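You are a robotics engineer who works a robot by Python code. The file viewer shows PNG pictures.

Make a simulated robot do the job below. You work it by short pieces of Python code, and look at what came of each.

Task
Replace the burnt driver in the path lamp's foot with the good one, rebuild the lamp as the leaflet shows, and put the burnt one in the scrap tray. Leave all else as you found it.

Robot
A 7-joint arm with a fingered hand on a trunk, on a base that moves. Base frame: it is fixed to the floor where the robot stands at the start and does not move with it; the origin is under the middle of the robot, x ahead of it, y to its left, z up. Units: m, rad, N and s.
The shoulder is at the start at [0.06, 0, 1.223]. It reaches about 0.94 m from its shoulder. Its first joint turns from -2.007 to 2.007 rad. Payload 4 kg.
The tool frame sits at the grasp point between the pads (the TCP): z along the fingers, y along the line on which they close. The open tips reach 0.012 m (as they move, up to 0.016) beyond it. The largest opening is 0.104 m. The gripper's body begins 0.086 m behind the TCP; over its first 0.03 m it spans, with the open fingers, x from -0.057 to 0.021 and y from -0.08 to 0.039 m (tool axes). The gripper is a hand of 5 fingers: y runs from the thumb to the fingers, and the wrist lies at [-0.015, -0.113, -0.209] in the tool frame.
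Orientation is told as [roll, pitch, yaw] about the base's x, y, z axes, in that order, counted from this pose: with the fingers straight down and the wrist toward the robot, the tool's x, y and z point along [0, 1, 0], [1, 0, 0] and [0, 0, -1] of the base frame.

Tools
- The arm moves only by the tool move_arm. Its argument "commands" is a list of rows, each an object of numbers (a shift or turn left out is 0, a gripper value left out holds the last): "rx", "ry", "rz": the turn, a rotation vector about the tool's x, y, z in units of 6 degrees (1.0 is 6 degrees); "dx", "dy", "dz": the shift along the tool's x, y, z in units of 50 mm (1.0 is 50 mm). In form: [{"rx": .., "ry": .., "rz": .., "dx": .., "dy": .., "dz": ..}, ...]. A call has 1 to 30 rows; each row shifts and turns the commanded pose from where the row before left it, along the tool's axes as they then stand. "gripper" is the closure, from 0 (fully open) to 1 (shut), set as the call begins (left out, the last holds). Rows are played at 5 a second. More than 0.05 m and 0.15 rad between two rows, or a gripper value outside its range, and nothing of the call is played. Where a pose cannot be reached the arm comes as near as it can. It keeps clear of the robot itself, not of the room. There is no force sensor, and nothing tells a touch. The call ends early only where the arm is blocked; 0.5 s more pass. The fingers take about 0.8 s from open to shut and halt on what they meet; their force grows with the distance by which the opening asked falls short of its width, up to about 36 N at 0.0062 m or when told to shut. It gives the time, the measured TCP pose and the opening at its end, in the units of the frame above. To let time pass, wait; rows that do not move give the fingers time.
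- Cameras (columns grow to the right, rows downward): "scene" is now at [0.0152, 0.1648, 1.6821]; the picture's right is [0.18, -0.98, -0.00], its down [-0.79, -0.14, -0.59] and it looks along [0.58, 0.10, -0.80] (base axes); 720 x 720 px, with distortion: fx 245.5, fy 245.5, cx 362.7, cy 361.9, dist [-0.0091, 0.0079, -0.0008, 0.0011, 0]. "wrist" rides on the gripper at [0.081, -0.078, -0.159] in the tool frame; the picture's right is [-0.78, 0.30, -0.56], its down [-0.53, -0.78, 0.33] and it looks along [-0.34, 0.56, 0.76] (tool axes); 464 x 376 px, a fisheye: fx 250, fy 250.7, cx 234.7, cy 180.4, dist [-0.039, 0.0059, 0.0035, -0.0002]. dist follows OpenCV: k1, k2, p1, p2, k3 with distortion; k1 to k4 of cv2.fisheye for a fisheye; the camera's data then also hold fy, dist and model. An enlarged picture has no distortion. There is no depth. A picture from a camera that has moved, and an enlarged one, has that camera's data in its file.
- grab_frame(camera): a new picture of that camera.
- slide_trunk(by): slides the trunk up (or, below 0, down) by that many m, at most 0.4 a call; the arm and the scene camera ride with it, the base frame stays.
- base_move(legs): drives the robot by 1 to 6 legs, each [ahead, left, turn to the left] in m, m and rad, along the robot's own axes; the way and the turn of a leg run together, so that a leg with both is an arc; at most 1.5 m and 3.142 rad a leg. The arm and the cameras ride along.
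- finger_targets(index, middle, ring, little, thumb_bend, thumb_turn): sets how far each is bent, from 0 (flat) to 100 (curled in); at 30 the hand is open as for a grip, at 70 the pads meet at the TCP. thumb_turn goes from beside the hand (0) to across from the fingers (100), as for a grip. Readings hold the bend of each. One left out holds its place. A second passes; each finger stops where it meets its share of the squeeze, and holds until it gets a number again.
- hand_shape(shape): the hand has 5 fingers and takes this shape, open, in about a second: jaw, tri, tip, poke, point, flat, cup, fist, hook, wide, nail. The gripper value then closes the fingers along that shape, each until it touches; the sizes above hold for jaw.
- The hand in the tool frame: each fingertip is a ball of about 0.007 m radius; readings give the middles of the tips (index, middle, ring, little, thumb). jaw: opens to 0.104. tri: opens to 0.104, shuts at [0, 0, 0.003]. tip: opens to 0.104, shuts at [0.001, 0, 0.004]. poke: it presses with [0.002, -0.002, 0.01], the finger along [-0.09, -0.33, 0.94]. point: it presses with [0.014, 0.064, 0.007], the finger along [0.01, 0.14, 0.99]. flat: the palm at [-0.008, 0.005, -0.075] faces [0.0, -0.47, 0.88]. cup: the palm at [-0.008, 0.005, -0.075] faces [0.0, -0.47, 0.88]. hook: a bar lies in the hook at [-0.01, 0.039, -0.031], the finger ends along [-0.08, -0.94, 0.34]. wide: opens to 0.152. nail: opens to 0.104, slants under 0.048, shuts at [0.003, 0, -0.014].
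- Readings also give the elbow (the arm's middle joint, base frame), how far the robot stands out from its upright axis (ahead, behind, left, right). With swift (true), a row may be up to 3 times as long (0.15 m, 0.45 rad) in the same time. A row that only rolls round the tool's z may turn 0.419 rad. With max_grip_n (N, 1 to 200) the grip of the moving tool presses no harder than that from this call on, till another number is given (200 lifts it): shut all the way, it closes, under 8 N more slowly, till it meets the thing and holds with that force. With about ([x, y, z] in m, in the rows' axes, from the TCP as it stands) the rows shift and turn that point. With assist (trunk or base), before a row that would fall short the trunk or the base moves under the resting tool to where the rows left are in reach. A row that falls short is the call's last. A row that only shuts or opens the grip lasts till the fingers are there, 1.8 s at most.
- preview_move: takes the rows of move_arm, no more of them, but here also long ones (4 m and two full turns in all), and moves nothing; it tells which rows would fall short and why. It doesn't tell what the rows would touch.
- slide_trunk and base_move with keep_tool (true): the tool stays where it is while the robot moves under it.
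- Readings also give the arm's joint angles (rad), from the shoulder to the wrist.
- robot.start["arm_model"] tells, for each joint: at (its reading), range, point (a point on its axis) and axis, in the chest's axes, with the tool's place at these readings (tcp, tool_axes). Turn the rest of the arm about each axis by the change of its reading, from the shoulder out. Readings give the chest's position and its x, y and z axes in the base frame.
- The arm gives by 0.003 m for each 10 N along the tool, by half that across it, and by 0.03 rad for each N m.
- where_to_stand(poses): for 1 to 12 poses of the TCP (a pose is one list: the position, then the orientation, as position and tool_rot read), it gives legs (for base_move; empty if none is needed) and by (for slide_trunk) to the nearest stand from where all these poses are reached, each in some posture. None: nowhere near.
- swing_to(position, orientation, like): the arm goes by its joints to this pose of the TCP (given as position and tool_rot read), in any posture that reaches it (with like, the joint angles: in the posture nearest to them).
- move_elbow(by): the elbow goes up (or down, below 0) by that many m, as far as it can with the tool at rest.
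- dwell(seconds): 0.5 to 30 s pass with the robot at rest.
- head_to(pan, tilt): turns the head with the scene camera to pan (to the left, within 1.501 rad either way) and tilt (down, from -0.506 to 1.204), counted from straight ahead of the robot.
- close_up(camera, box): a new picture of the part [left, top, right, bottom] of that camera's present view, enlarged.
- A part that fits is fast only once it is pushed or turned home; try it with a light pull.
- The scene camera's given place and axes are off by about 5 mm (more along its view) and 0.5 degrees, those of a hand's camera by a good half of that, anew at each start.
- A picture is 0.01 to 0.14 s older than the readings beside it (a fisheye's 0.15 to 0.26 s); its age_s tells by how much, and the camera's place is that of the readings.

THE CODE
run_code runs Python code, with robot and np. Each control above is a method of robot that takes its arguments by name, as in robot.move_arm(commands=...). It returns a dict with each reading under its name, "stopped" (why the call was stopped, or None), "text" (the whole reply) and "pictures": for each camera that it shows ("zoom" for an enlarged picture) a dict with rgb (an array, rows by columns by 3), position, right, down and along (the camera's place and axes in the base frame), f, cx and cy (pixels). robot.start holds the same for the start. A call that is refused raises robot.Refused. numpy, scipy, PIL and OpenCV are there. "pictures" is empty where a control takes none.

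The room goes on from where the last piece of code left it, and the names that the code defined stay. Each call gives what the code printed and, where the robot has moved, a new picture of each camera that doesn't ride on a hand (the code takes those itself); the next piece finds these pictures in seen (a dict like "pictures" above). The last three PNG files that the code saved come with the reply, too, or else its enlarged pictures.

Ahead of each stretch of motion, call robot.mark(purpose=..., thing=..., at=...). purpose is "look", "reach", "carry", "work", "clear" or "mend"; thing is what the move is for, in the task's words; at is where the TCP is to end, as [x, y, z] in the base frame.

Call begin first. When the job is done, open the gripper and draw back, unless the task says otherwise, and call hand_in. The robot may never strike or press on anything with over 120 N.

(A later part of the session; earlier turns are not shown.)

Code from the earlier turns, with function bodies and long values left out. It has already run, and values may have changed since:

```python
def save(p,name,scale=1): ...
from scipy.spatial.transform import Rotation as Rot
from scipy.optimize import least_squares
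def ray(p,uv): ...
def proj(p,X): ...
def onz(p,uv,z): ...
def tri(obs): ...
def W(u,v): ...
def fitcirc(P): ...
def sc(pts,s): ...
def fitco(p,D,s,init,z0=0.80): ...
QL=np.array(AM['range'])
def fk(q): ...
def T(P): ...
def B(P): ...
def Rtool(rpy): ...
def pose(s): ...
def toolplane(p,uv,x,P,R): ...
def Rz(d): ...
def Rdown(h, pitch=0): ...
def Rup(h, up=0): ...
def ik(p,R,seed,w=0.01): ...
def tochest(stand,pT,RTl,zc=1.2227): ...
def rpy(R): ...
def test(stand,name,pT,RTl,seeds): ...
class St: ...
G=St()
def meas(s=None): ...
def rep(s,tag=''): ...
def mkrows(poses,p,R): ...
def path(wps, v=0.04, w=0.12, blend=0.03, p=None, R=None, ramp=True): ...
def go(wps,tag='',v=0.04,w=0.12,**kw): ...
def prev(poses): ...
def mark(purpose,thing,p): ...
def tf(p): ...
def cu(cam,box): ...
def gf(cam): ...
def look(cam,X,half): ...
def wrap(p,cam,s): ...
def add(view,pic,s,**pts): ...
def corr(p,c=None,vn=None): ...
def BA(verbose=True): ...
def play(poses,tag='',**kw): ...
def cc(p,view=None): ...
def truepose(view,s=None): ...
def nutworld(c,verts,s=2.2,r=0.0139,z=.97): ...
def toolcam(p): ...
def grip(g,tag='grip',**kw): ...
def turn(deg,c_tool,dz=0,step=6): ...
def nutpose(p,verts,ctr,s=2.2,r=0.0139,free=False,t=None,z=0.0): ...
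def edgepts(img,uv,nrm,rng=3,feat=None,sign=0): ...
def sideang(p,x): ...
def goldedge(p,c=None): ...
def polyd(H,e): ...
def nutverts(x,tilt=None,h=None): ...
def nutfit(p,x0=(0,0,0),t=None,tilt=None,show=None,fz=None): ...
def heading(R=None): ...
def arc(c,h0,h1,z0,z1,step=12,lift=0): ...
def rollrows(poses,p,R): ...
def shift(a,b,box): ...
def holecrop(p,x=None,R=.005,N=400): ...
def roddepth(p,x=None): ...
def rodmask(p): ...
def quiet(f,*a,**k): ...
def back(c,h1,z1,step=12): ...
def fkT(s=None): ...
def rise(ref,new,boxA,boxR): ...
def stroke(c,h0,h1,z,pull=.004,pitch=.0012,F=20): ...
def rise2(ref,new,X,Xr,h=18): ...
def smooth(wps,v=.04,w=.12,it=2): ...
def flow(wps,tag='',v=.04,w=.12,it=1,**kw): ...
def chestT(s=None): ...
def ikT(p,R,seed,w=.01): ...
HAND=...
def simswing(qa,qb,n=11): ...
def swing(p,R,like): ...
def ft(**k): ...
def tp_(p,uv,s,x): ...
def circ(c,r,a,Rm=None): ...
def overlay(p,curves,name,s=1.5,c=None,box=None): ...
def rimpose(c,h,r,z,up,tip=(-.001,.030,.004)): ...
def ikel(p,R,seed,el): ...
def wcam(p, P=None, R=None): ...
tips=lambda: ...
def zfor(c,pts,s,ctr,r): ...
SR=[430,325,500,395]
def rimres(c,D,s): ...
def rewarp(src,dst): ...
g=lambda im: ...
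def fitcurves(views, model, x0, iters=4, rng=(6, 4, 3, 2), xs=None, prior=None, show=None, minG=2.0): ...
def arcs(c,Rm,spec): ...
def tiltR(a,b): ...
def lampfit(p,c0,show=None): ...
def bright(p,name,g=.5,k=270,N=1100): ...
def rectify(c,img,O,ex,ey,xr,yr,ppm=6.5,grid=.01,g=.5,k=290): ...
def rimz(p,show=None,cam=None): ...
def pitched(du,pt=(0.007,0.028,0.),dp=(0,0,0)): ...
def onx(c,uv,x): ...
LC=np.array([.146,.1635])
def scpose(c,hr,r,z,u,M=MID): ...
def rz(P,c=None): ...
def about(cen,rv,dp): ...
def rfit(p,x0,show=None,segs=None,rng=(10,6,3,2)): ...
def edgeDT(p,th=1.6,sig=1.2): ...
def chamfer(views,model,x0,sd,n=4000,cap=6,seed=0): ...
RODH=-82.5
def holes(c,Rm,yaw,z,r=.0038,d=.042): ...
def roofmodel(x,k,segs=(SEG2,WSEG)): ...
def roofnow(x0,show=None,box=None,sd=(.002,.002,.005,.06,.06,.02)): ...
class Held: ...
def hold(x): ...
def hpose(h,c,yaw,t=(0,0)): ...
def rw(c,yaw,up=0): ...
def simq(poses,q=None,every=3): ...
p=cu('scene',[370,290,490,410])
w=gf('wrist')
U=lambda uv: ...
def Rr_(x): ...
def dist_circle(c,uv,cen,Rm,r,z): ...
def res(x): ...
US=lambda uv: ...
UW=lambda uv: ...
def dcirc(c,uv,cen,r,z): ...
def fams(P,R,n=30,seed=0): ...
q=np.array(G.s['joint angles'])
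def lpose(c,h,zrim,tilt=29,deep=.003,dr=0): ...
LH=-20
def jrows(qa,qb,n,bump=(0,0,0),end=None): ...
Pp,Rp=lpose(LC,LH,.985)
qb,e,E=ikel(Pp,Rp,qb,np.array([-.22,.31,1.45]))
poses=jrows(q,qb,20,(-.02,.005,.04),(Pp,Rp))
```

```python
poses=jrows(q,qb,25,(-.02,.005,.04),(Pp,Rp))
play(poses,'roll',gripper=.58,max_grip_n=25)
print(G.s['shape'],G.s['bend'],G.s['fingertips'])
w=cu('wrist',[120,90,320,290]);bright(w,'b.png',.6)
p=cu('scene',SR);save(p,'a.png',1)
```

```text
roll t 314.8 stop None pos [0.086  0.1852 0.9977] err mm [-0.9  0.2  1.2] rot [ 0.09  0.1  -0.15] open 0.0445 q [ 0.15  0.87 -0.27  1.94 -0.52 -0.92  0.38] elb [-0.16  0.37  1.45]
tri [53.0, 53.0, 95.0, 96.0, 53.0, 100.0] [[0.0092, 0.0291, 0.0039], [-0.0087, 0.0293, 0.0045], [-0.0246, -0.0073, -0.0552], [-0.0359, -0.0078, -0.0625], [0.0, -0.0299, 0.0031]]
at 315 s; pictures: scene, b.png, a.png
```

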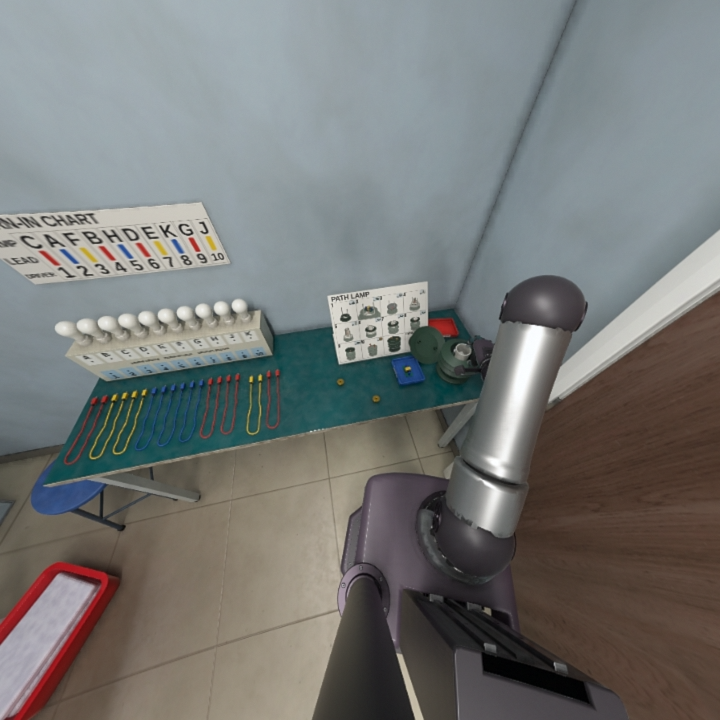

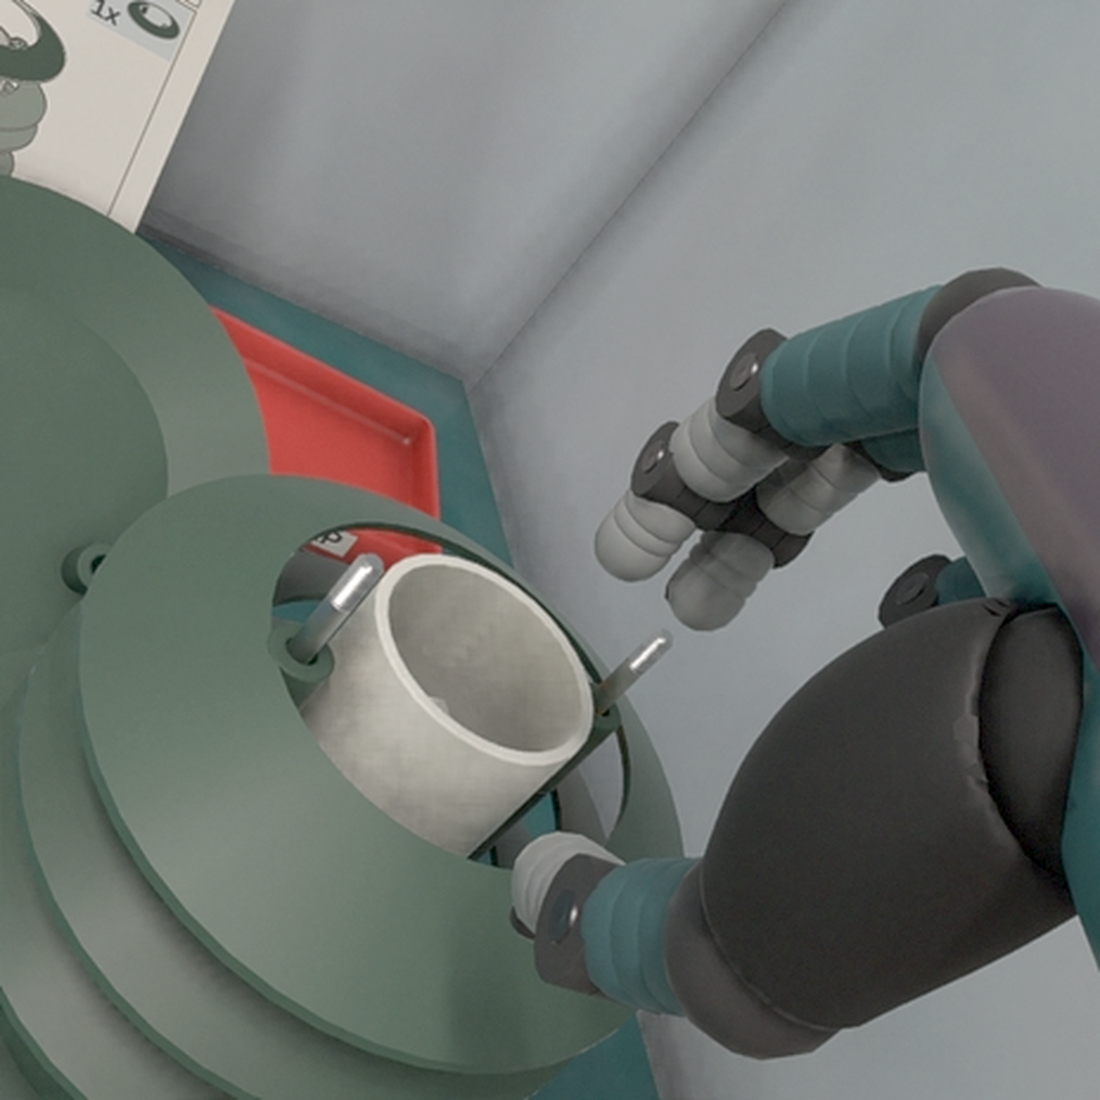

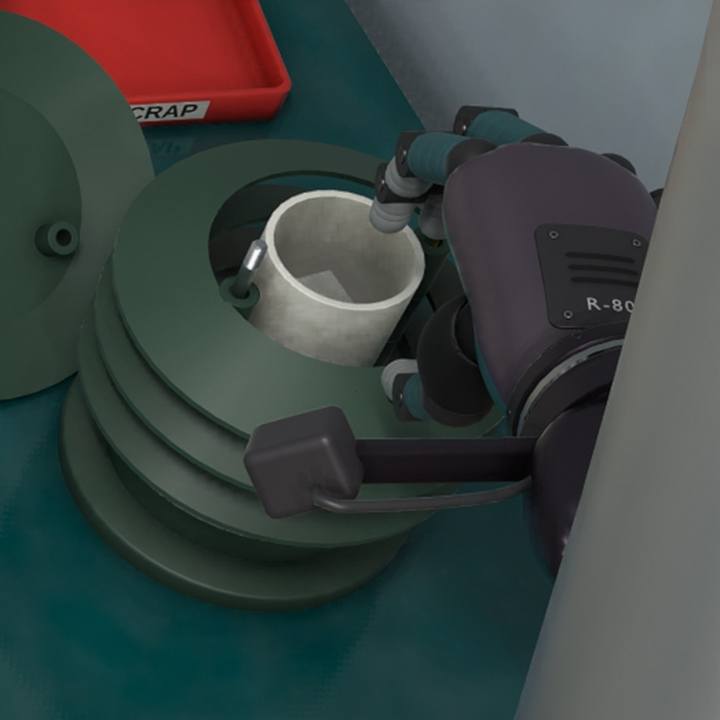

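```python
LSEG=[(.080,0,95,215,0),(.080,.003,110,215,0),(.080,.003,15,80,0),(.048,.0205,105,180,0),(.048,.0205,-10,85,0)]
def lmodel(x,k=0,seg=LSEG,ri=None,zi=None):
    Rm=tiltR(x[3],x[4]);return arcs(x[:3],Rm,seg)+holes(x[:3],Rm,x[5],.0205,.0075)
V=[(w,wcam(w),None)]
xl=chamfer(V,lmodel,np.r_[LC,.917,0,0,np.radians(RODH)],(.002,.002,.003,.005,.005,.02),n=1200)
def lm2(x,k):
    seg=[(.080,0,95,215,0),(.080,x[8],110,215,0),(.080,x[8],15,80,0),(x[6],x[7],105,180,0),(x[6],x[7],-10,85,0),(.080,-x[9],110,200,0),(.080,-2*x[9],110,170,0)]
    Rm=tiltR(x[3],x[4]);return arcs(x[:3],Rm,seg)+holes(x[:3],Rm,x[5],x[7],.0075)+arcs(np.r_[x[10:13]],np.eye(3),[(.0295,0,0,360,0),(x[13],0,0,360,0)])
x2=fitcurves(V,lm2,np.r_[xl,.048,.0205,.003,.029,xl[:2],xl[2]+.032,.0263],xs=[.001]*3+[.01]*3+[.001]*8,rng=(5,3,2,2),show=['b.png'])
print(np.round(x2[:3],4),np.degrees(x2[3:6]).round(2),np.round(x2[6:],4))
cW=wcam(w)
for nm,tip,base in[('A',(372,563),(303,657)),('B',(665,634),(606,716))]:
    b=onz(cW,UW(base),x2[2]+x2[7]);d=ray(cW,UW(tip));o=cW['position'];t=(b[:2]-o[:2])@d[:2]/(d[:2]@d[:2]);print(nm,np.round(b,4),np.round(o+t*d,4))
print(fkT()[0],G.p)
```

```text
chamfer [np.float64(0.67), np.float64(0.67), np.float64(0.68), np.float64(0.68), np.float64(0.68), np.float64(0.68)]
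fit n 561 med 0.25
[0.1459 0.1623 0.9155] [ -0.47   0.03 -84.37] [0.0484 0.0197 0.0029 0.0279 0.1539 0.1553 0.9394 0.0295]
A [0.14   0.2044 0.9352] [0.1409 0.2057 0.9638]
B [0.1473 0.1186 0.9352] [0.1506 0.1217 0.9636]
[0.0841 0.1855 0.9977] [0.0869 0.185  0.9965]
at 315 s; pictures: b.png
```

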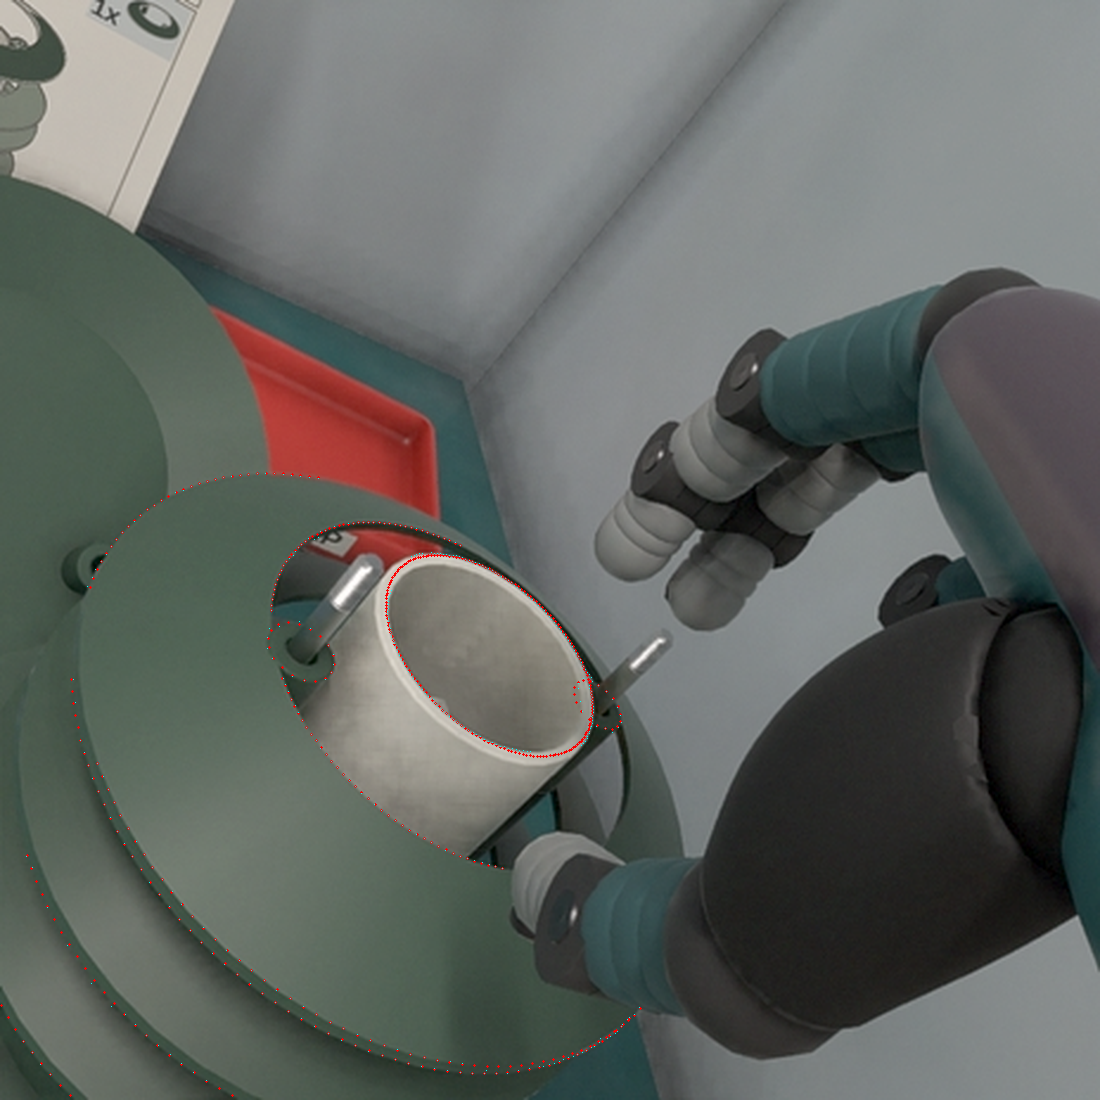

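```python
tp=[(376,612),(385,575),(430,553),(500,575),(560,635),(594,705),(580,748),(540,765),(480,750),(420,705),(385,655)]
o2=least_squares(lambda x:dcirc(cW,UW(tp),x[:2],.0295,x[2])*1e3,np.r_[LC,.947],x_scale=.001);print(o2.x,o2.fun.round(1))
xt=fitcurves(V,lambda x,k:arcs(np.r_[x[:3]],np.eye(3),[(.0295,0,-60,90,0),(x[3],0,0,360,0)]),np.r_[o2.x,.0262],xs=[.001]*4,rng=(2,1.5,1.5),iters=3);print(xt)
for z in(.945,.947,.949):
    print(z,least_squares(lambda x:dcirc(cW,UW(tp),x[:2],x[2],z)*1e3,np.r_[LC,.03],x_scale=.001).x)
LW=x2[:2].copy();ZL=x2[2]
TIP=np.array(G.s['fingertips'])[[0,1,4]]
for dr in(0,.001):
  for deep in(.002,.004):
    P,R=lpose(LW,LH,ZL,deep=deep,dr=dr);print(dr,deep,rz(TIP@R.T+P,LW).tolist())
```

```text
[0.1448 0.1639 0.9462] [-0.4 -0.4  0.1  0.7 -0.9  0.6 -0.2 -0.2  0.   0.3  0.4]
fit n 252 med 0.11
[0.1446 0.1641 0.9465 0.0261]
0.945 [0.1461 0.1628 0.0297]
0.947 [0.1439 0.1647 0.0293]
0.949 [0.1417 0.1667 0.0289]
0 0.002 [[0.0372, 0.9385], [0.0367, 0.9381], [0.0881, 0.9106]]
0 0.004 [[0.0363, 0.9368], [0.0357, 0.9364], [0.0871, 0.9089]]
0.001 0.002 [[0.0382, 0.9385], [0.0376, 0.9381], [0.0891, 0.9106]]
0.001 0.004 [[0.0373, 0.9368], [0.0367, 0.9364], [0.0881, 0.9089]]
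at 315 s; pictures: none, as the robot has not moved
```

```python
DR=.0025;DEEP=.004
Pg,Rg=lpose(LW,LH,ZL,deep=DEEP,dr=DR)
go([(Pg+[0,0,.028],Rg,.016),(Pg,Rg,.007)],'down')
w0=cu('wrist',[120,90,320,290]);bright(w0,'a.png',.6)
grip(1.0,max_grip_n=22)
w=cu('wrist',[120,90,320,290]);bright(w,'b.png',.6)
```

```text
down t 316.8 stop None pos [0.0851 0.186  0.9274] err mm [0.3 1.5 1.3] rot [-0.    0.13 -0.21] open 0.0445 q [ 0.16  1.07 -0.26  1.86 -0.44 -1.03  0.33] elb [-0.12  0.35  1.39]
grip t 318.1 stop None pos [0.0869 0.1846 0.9237] err mm [ 2.1  0.  -2.4] rot [-0.02  0.38 -0.09] open 0.0293 q [ 0.16  1.08 -0.26  1.86 -0.44 -1.02  0.32] elb [-0.12  0.35  1.39]
   tips [[0.0077, 0.0214, 0.0029], [-0.0095, 0.019, 0.0024], [-0.0244, -0.0068, -0.0575], [-0.0362, -0.0083, -0.0651], [0.0011, -0.0165, 0.0008]] [60.0, 62.0, 97.0, 98.0, 59.0, 100.0]
at 318 s; pictures: scene, a.png, b.png
```

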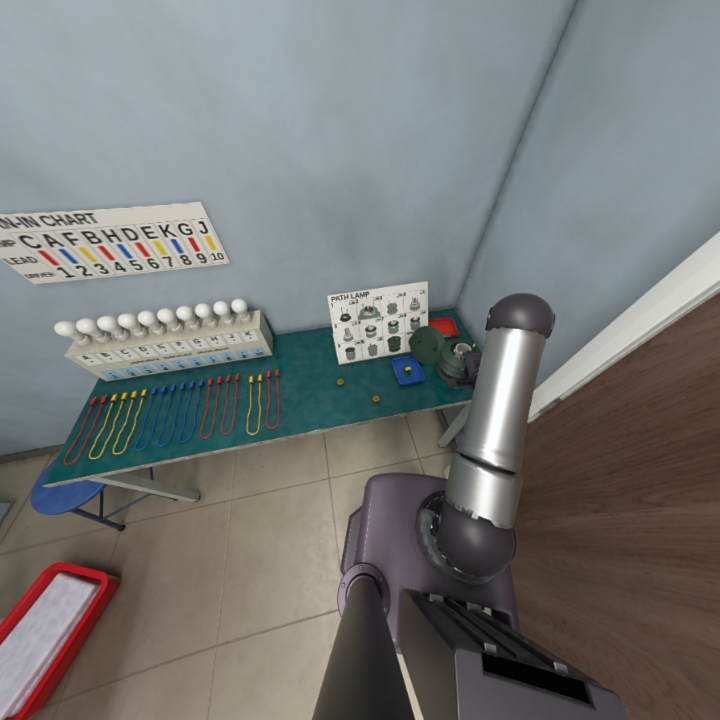

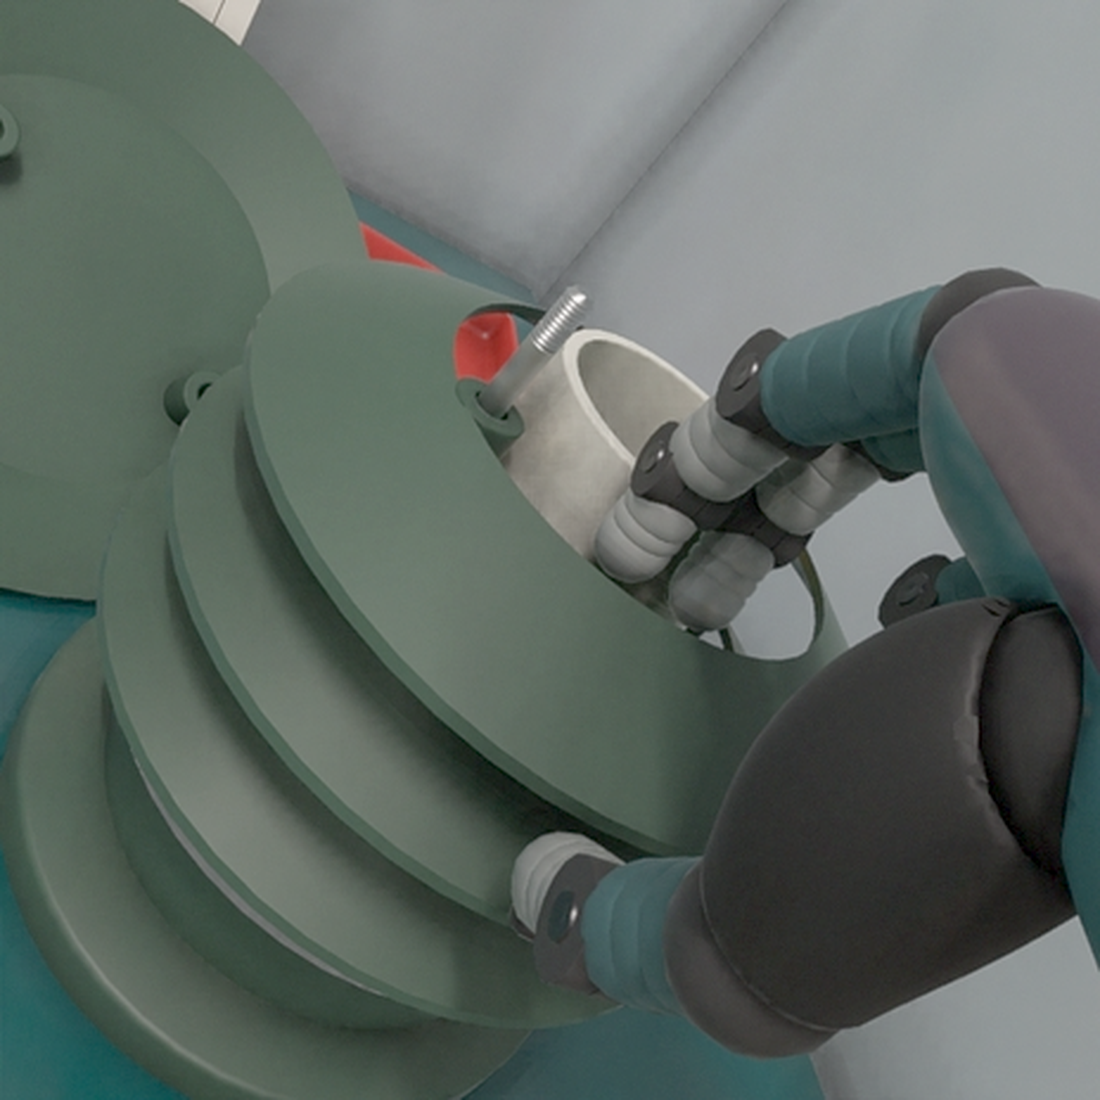

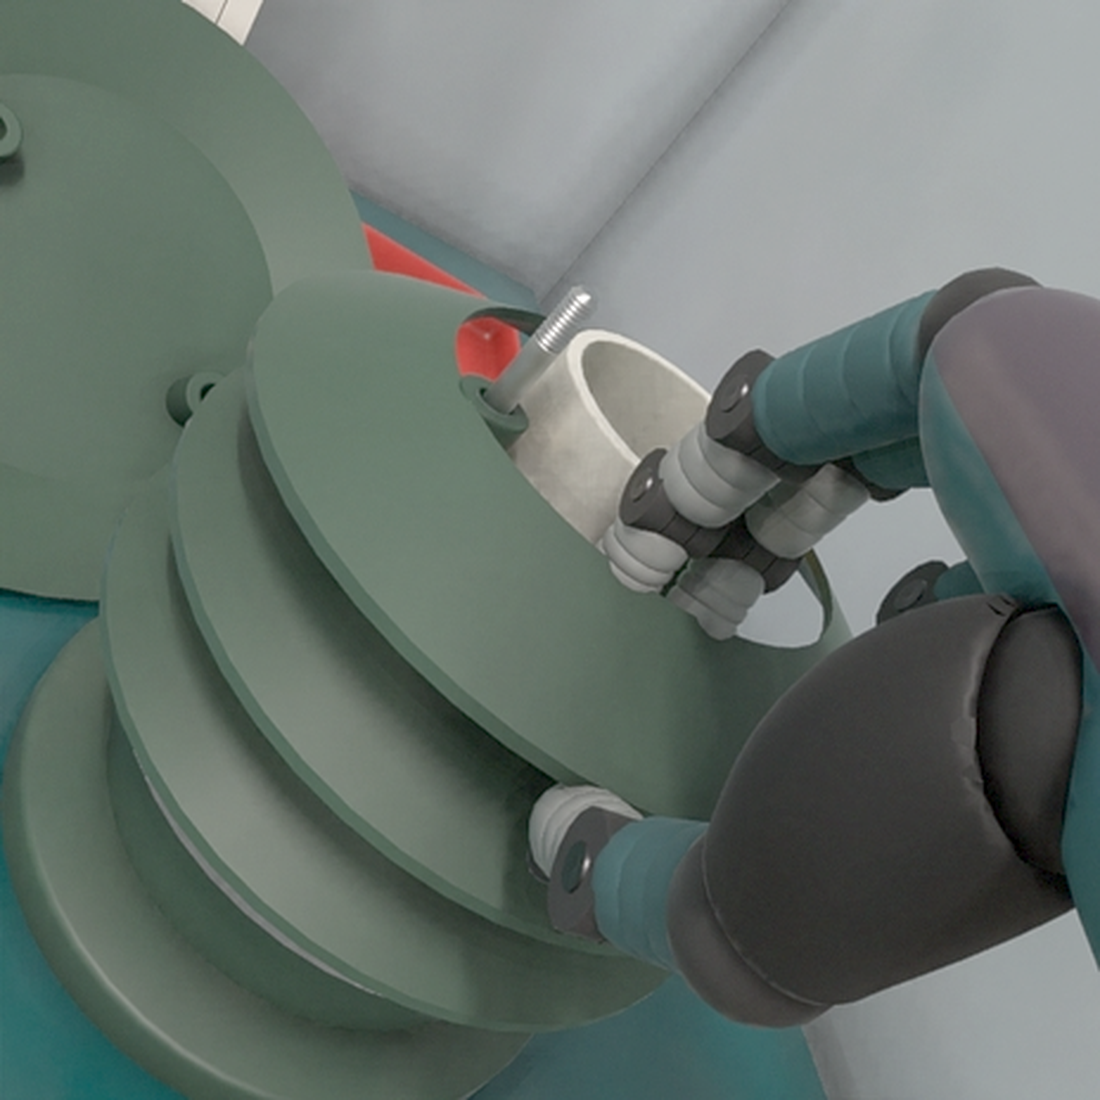

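```python
LSEG2=[(.080,0,95,160,0),(.080,.003,95,160,0),(.0484,.0197,102,135,0),(.0484,.0197,185,215,0),(.0484,.0197,40,90,0)]
def lfit(w,x0,show=None,seg=LSEG2,coarse=True,sd=(.002,.002,.002,.03,.03,.02),hs=(0,)):
    V=[(w,wcam(w),None)]
    def md(x,k):
        Rm=tiltR(x[3],x[4]);H=holes(x[:3],Rm,x[5],.0207,.0075,.0425);return arcs(x[:3],Rm,seg)+[H[i] for i in hs]
    x=chamfer(V,md,x0,sd,n=1200) if coarse else np.array(x0)
    x=fitcurves(V,md,x,xs=[.001]*3+[.01]*3,rng=(4,3,2,2),show=[show]);print('  louvre',np.round(x[:3],4),np.degrees(x[3:]).round(2));return x
x00=np.r_[LW,ZL,0,0,np.radians(-84)]
xa=lfit(w0,x00,'a.png');xb=lfit(w,x00,'b.png')
s=robot.dwell(seconds=.5);G.s=s;print(s['time_s'],s['bend'],s['fingertips'],s['opening'])
```

```text
chamfer [np.float64(0.29), np.float64(0.29), np.float64(0.29), np.float64(0.31), np.float64(0.49), np.float64(0.77)]
fit n 137 med 0.12
  louvre [0.1451 0.1639 0.9155] [ -0.15  -0.33 -83.1 ]
chamfer [np.float64(0.37), np.float64(0.38), np.float64(0.38), np.float64(0.39), np.float64(0.45), np.float64(0.46)]
fit n 135 med 0.13
  louvre [0.1443 0.1636 0.9166] [ -0.4    2.6  -82.93]
318.6 [61.0, 63.0, 100.0, 100.0, 60.0, 100.0] [[0.0073, 0.0189, 0.0035], [-0.009, 0.0173, 0.0023], [-0.0254, -0.0067, -0.061], [-0.0363, -0.0078, -0.0681], [0.0001, -0.0171, 0.0013]] 0.0256
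at 319 s; pictures: scene, a.png, b.png
```

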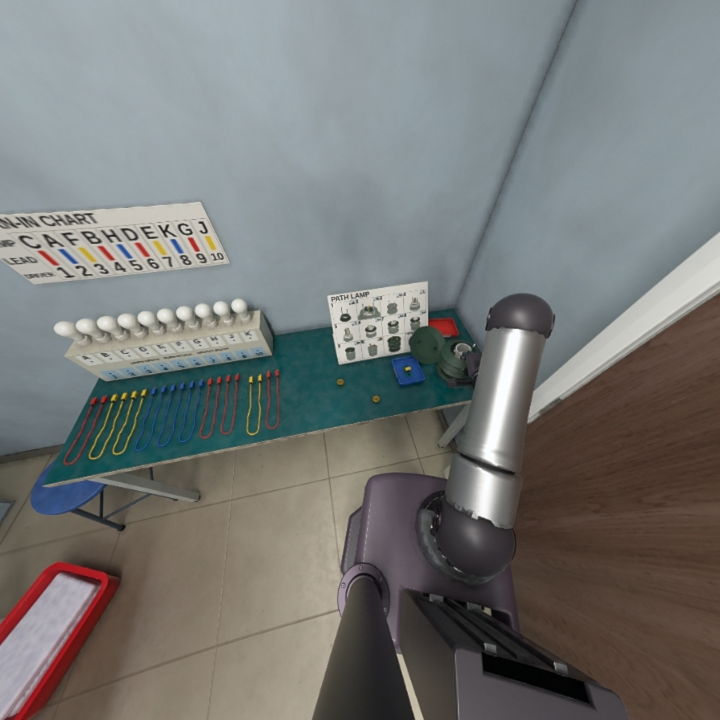

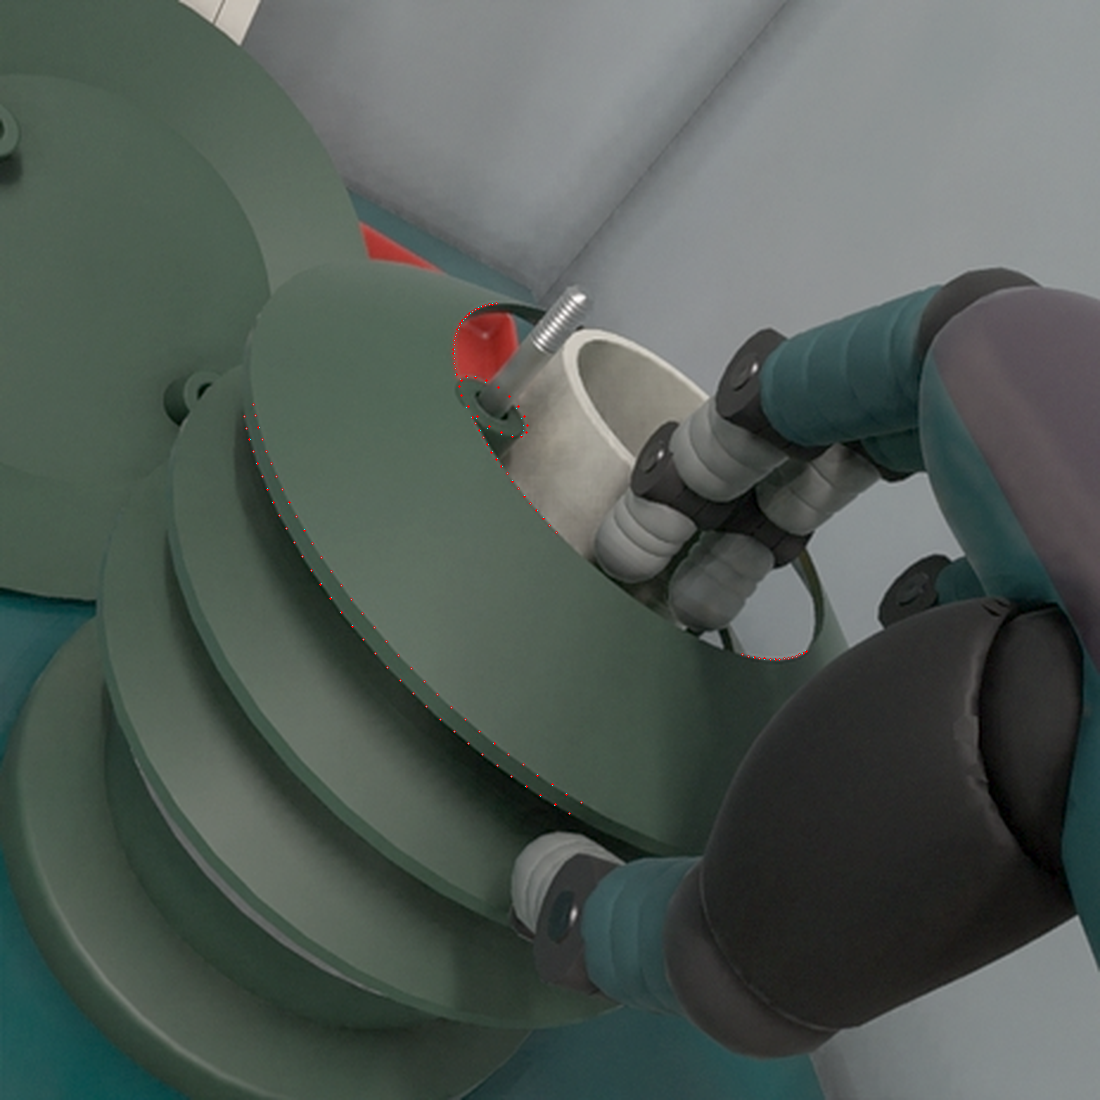

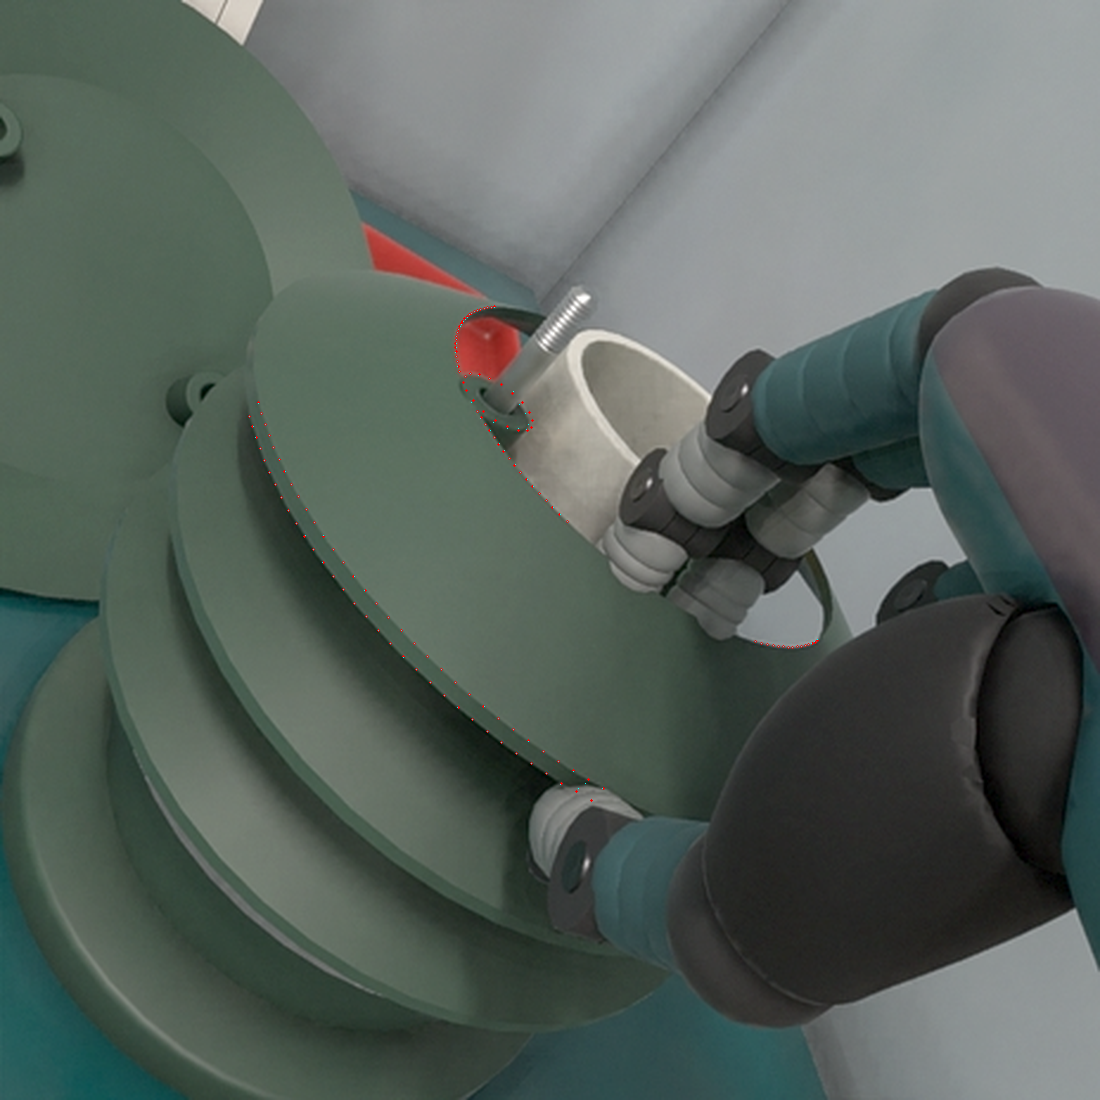

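```python
w=cu('wrist',[120,90,320,290]);wz=cu('wrist',[195,160,285,250]);bright(wz,'a.png',.6)
xb=lfit(w,xb,'b.png')
def edges_tool(x):
    u=np.r_[G.R[:2,1],0];u/=np.linalg.norm(u);Rm=tiltR(x[3],x[4])
    return np.round((np.array([-.080*u,-.080*u+[0,0,.003],-.0484*u+[0,0,.0167],-.0484*u+[0,0,.0197]])@Rm.T+x[:3]-G.p)@G.R,4)
print(edges_tool(xb))
s=robot.dwell(seconds=.5);G.s=s;print(s['time_s'],s['bend'],s['fingertips'],s['opening'])
```

```text
chamfer [np.float64(0.34), np.float64(0.35), np.float64(0.36), np.float64(0.54), np.float64(0.6), np.float64(0.72)]
fit n 133 med 0.12
  louvre [0.1425 0.1634 0.9214] [ -0.54   3.11 -83.31]
[[-0.0001 -0.0166 -0.0082]
 [-0.0001 -0.015  -0.0108]
 [ 0.0003  0.019  -0.0058]
 [ 0.0004  0.0206 -0.0083]]
319.1 [61.0, 63.0, 100.0, 100.0, 60.0, 100.0] [[0.0073, 0.0189, 0.0035], [-0.009, 0.0173, 0.0023], [-0.0256, -0.0052, -0.0651], [-0.0376, -0.0064, -0.0698], [0.0001, -0.0171, 0.0013]] 0.0256
at 319 s; pictures: scene, a.png, b.png
```

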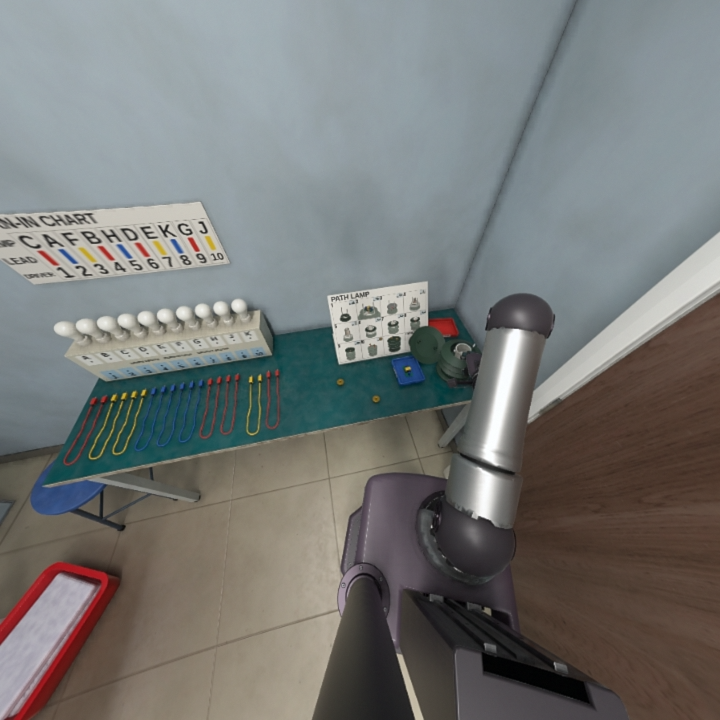

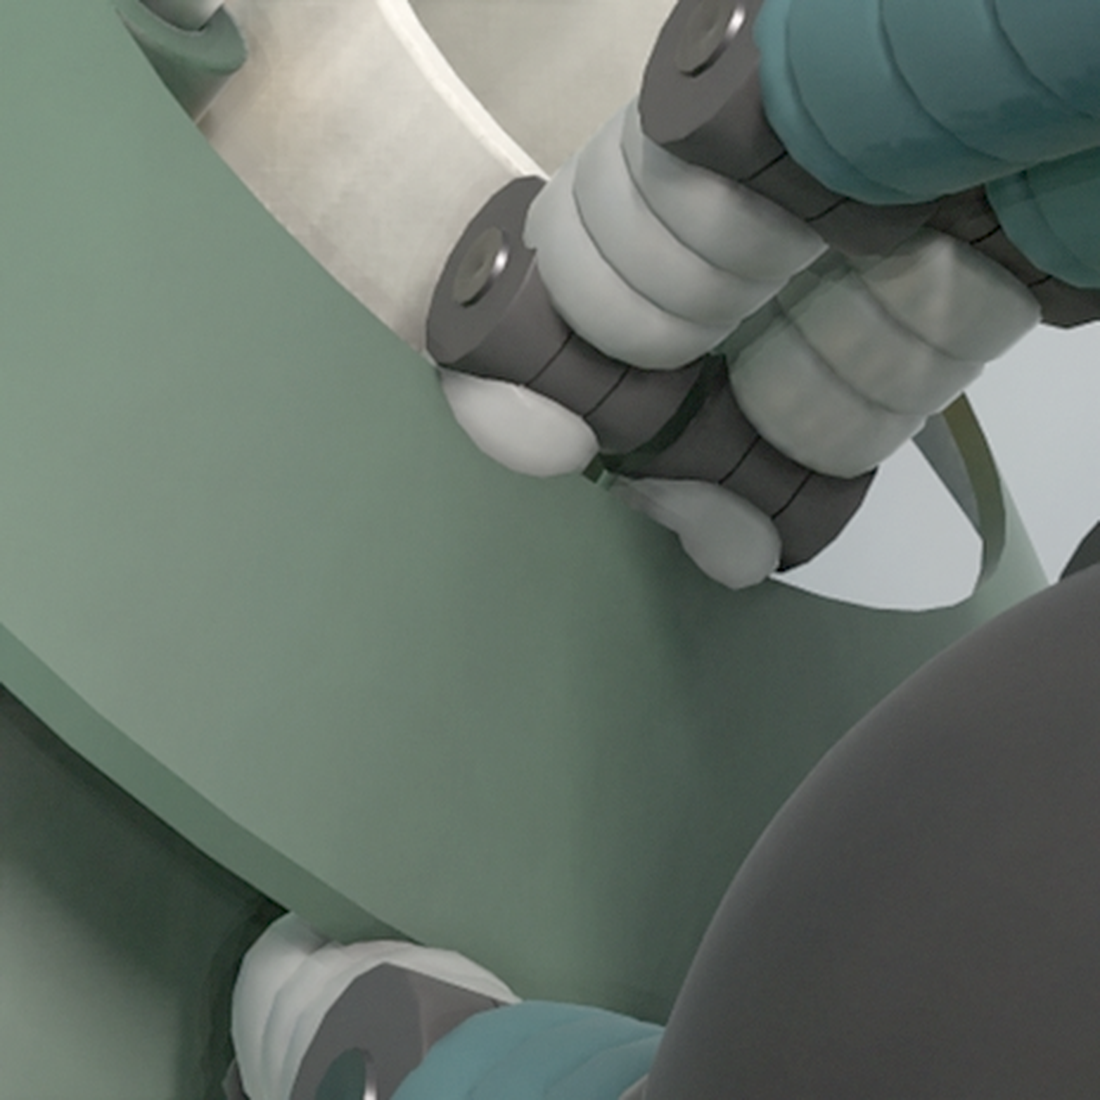

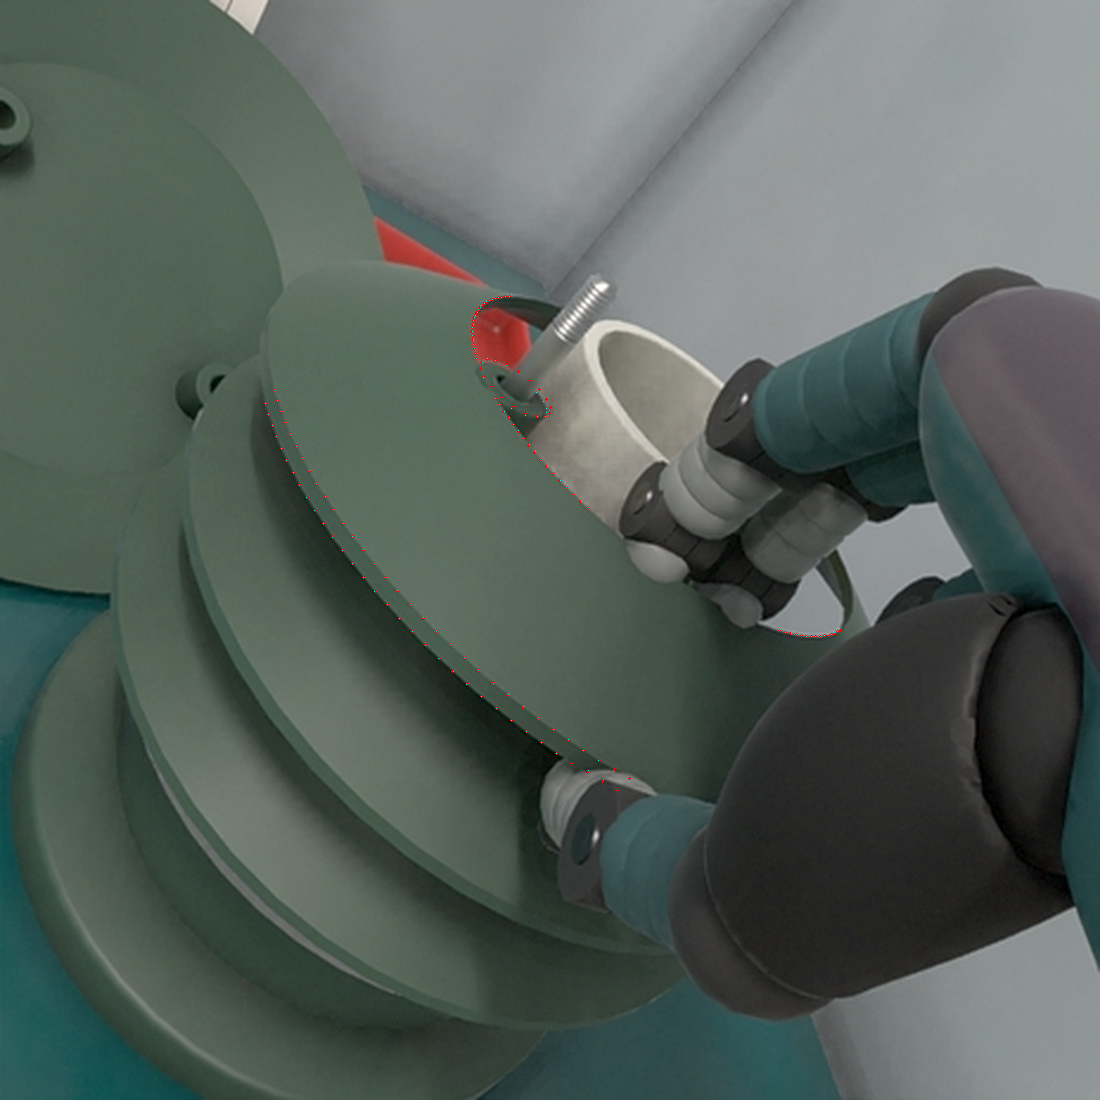

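```python
print('fk-cmd mm',np.round((fkT()[0]-G.p)*1e3,1))
LW=xa[:2].copy();LY=-83.1
HL=hold(xb)
PK3=np.array([.070,.73])
mark('carry','top louvre',hpose(HL,np.r_[PK3,.8115],LY+20)[0])
go([hpose(HL,np.r_[LW,.9225],LY)+(.003,),hpose(HL,np.r_[LW,.945],LY)+(.007,)],'lift',w=.03)
print(G.s['bend'],G.s['fingertips'],'fk-cmd mm',np.round((fkT()[0]-G.p)*1e3,1))
w=cu('wrist',[120,90,320,290])
xc=lfit(w,np.r_[LW,.945,0,0,np.radians(LY)],'b.png');print(edges_tool(xc))
```

```text
fk-cmd mm [-0.1  1.2 -0.2]
lift t 321.2 stop None pos [0.0867 0.1863 0.9437] err mm [-0.5  1.5 -3.1] rot [ 0.42  0.87 -0.2 ] open 0.0224 q [ 0.18  1.04 -0.25  1.89 -0.46 -1.06  0.35] elb [-0.13  0.35  1.4 ]
[66.0, 69.0, 100.0, 100.0, 61.0, 100.0] [[0.0082, 0.0145, 0.0015], [-0.0084, 0.0118, 0.0012], [-0.0248, -0.0046, -0.0649], [-0.0363, -0.0051, -0.071], [0.0001, -0.0139, 0.0012]] fk-cmd mm [-3.8  3.1 -1.4]
chamfer [np.float64(0.93), np.float64(1.0), np.float64(1.09), np.float64(1.1), np.float64(1.11), np.float64(1.17)]
fit n 107 med 0.45
  louvre [0.147  0.168  0.9415] [  1.22   1.57 -81.52]
[[ 0.0056 -0.0167 -0.0071]
 [ 0.0057 -0.0151 -0.0096]
 [ 0.0054  0.0188 -0.0036]
 [ 0.0054  0.0205 -0.0061]]
at 321 s; pictures: scene, b.png
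```

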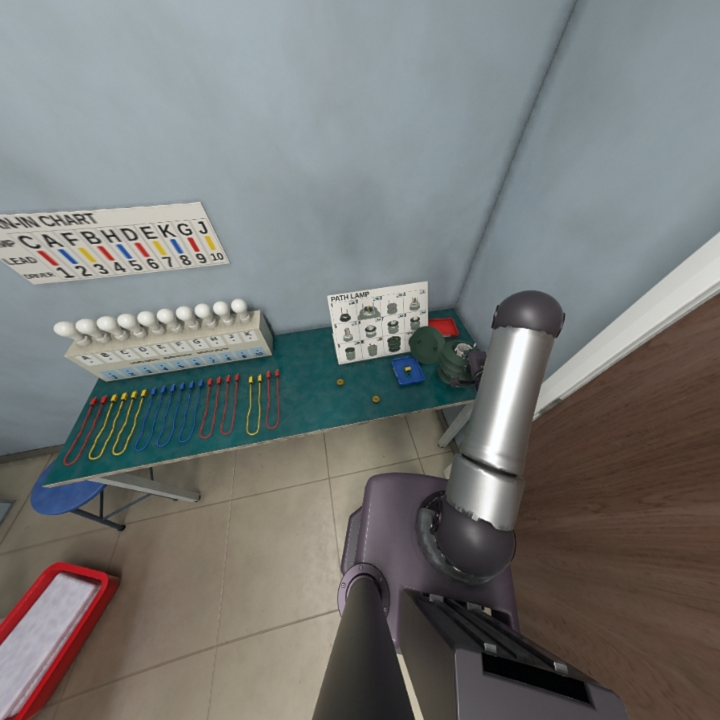

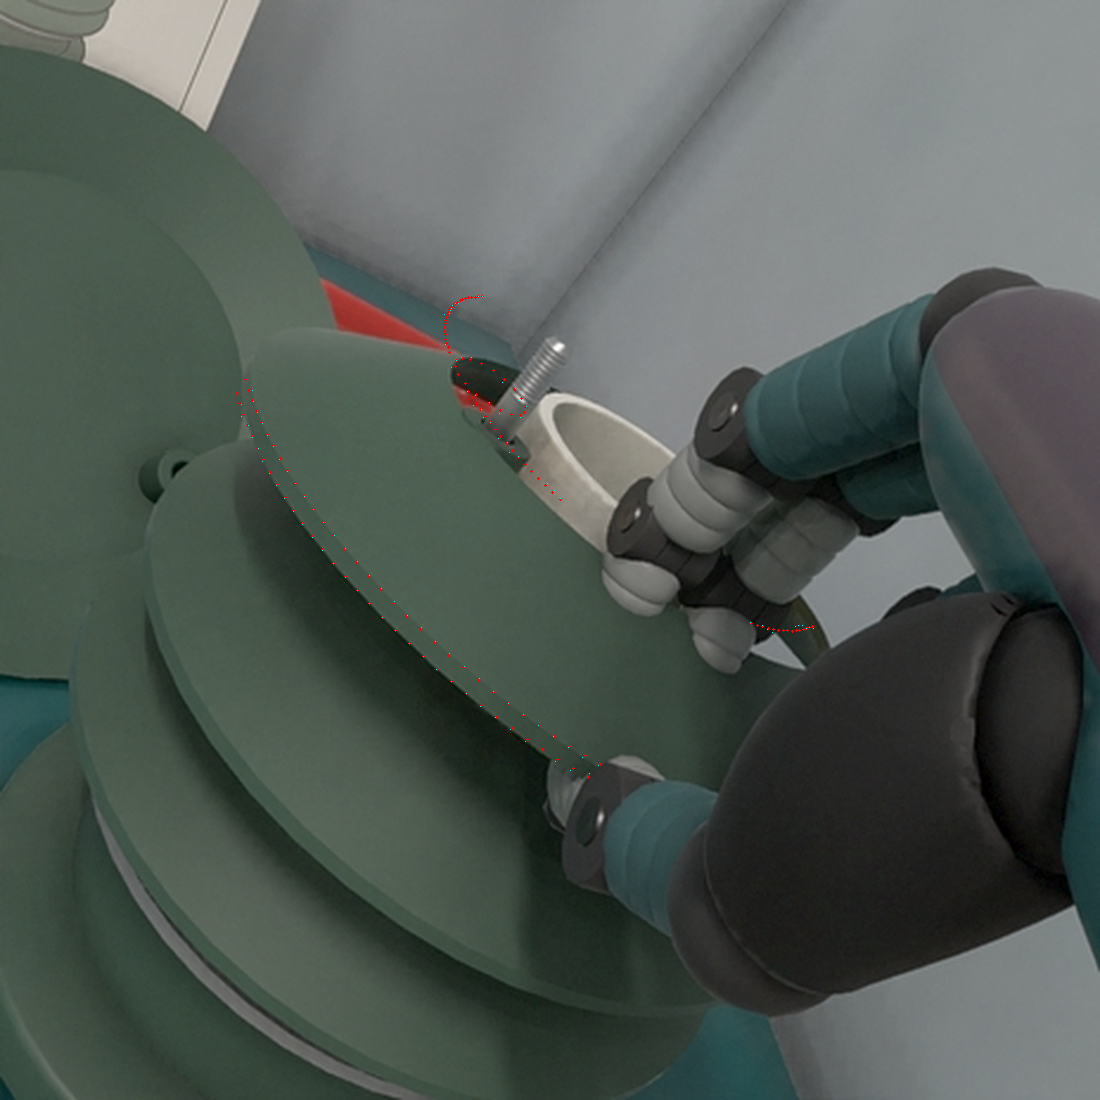

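```python
w=cu('wrist',[120,90,320,290]);p=cu('scene',SR);bright(p,'a.png',.7)
wz=cu('wrist',[195,160,285,250]);bright(wz,'c.png',.6)
xc=lfit(w,np.r_[.141,.165,.934,0,np.radians(8),np.radians(LY)],'b.png',sd=(.003,.002,.005,.04,.08,.02));print(edges_tool(xc))
x2b=lfit(w,np.r_[LW,ZL-.028,0,0,np.radians(LY)],None,seg=[(.080,0,95,170,0),(.080,.003,95,170,0),(.080,-.028,110,165,0),(.080,-.025,110,165,0)],hs=())
```

```text
chamfer [np.float64(0.58), np.float64(0.73), np.float64(0.74), np.float64(1.02), np.float64(1.03), np.float64(1.04)]
fit n 124 med 0.13
  louvre [0.1394 0.1642 0.934 ] [  3.96   8.12 -82.86]
[[-0.0006 -0.0196 -0.0119]
 [-0.0005 -0.0177 -0.0141]
 [-0.001   0.0152 -0.0039]
 [-0.001   0.0172 -0.0062]]
chamfer [np.float64(0.83), np.float64(0.83), np.float64(0.93), np.float64(1.13), np.float64(1.22), np.float64(1.22)]
fit n 105 med 0.38
  louvre [0.1521 0.1505 0.8701] [  2.07   5.93 -83.84]
at 321 s; pictures: a.png, c.png, b.png
```

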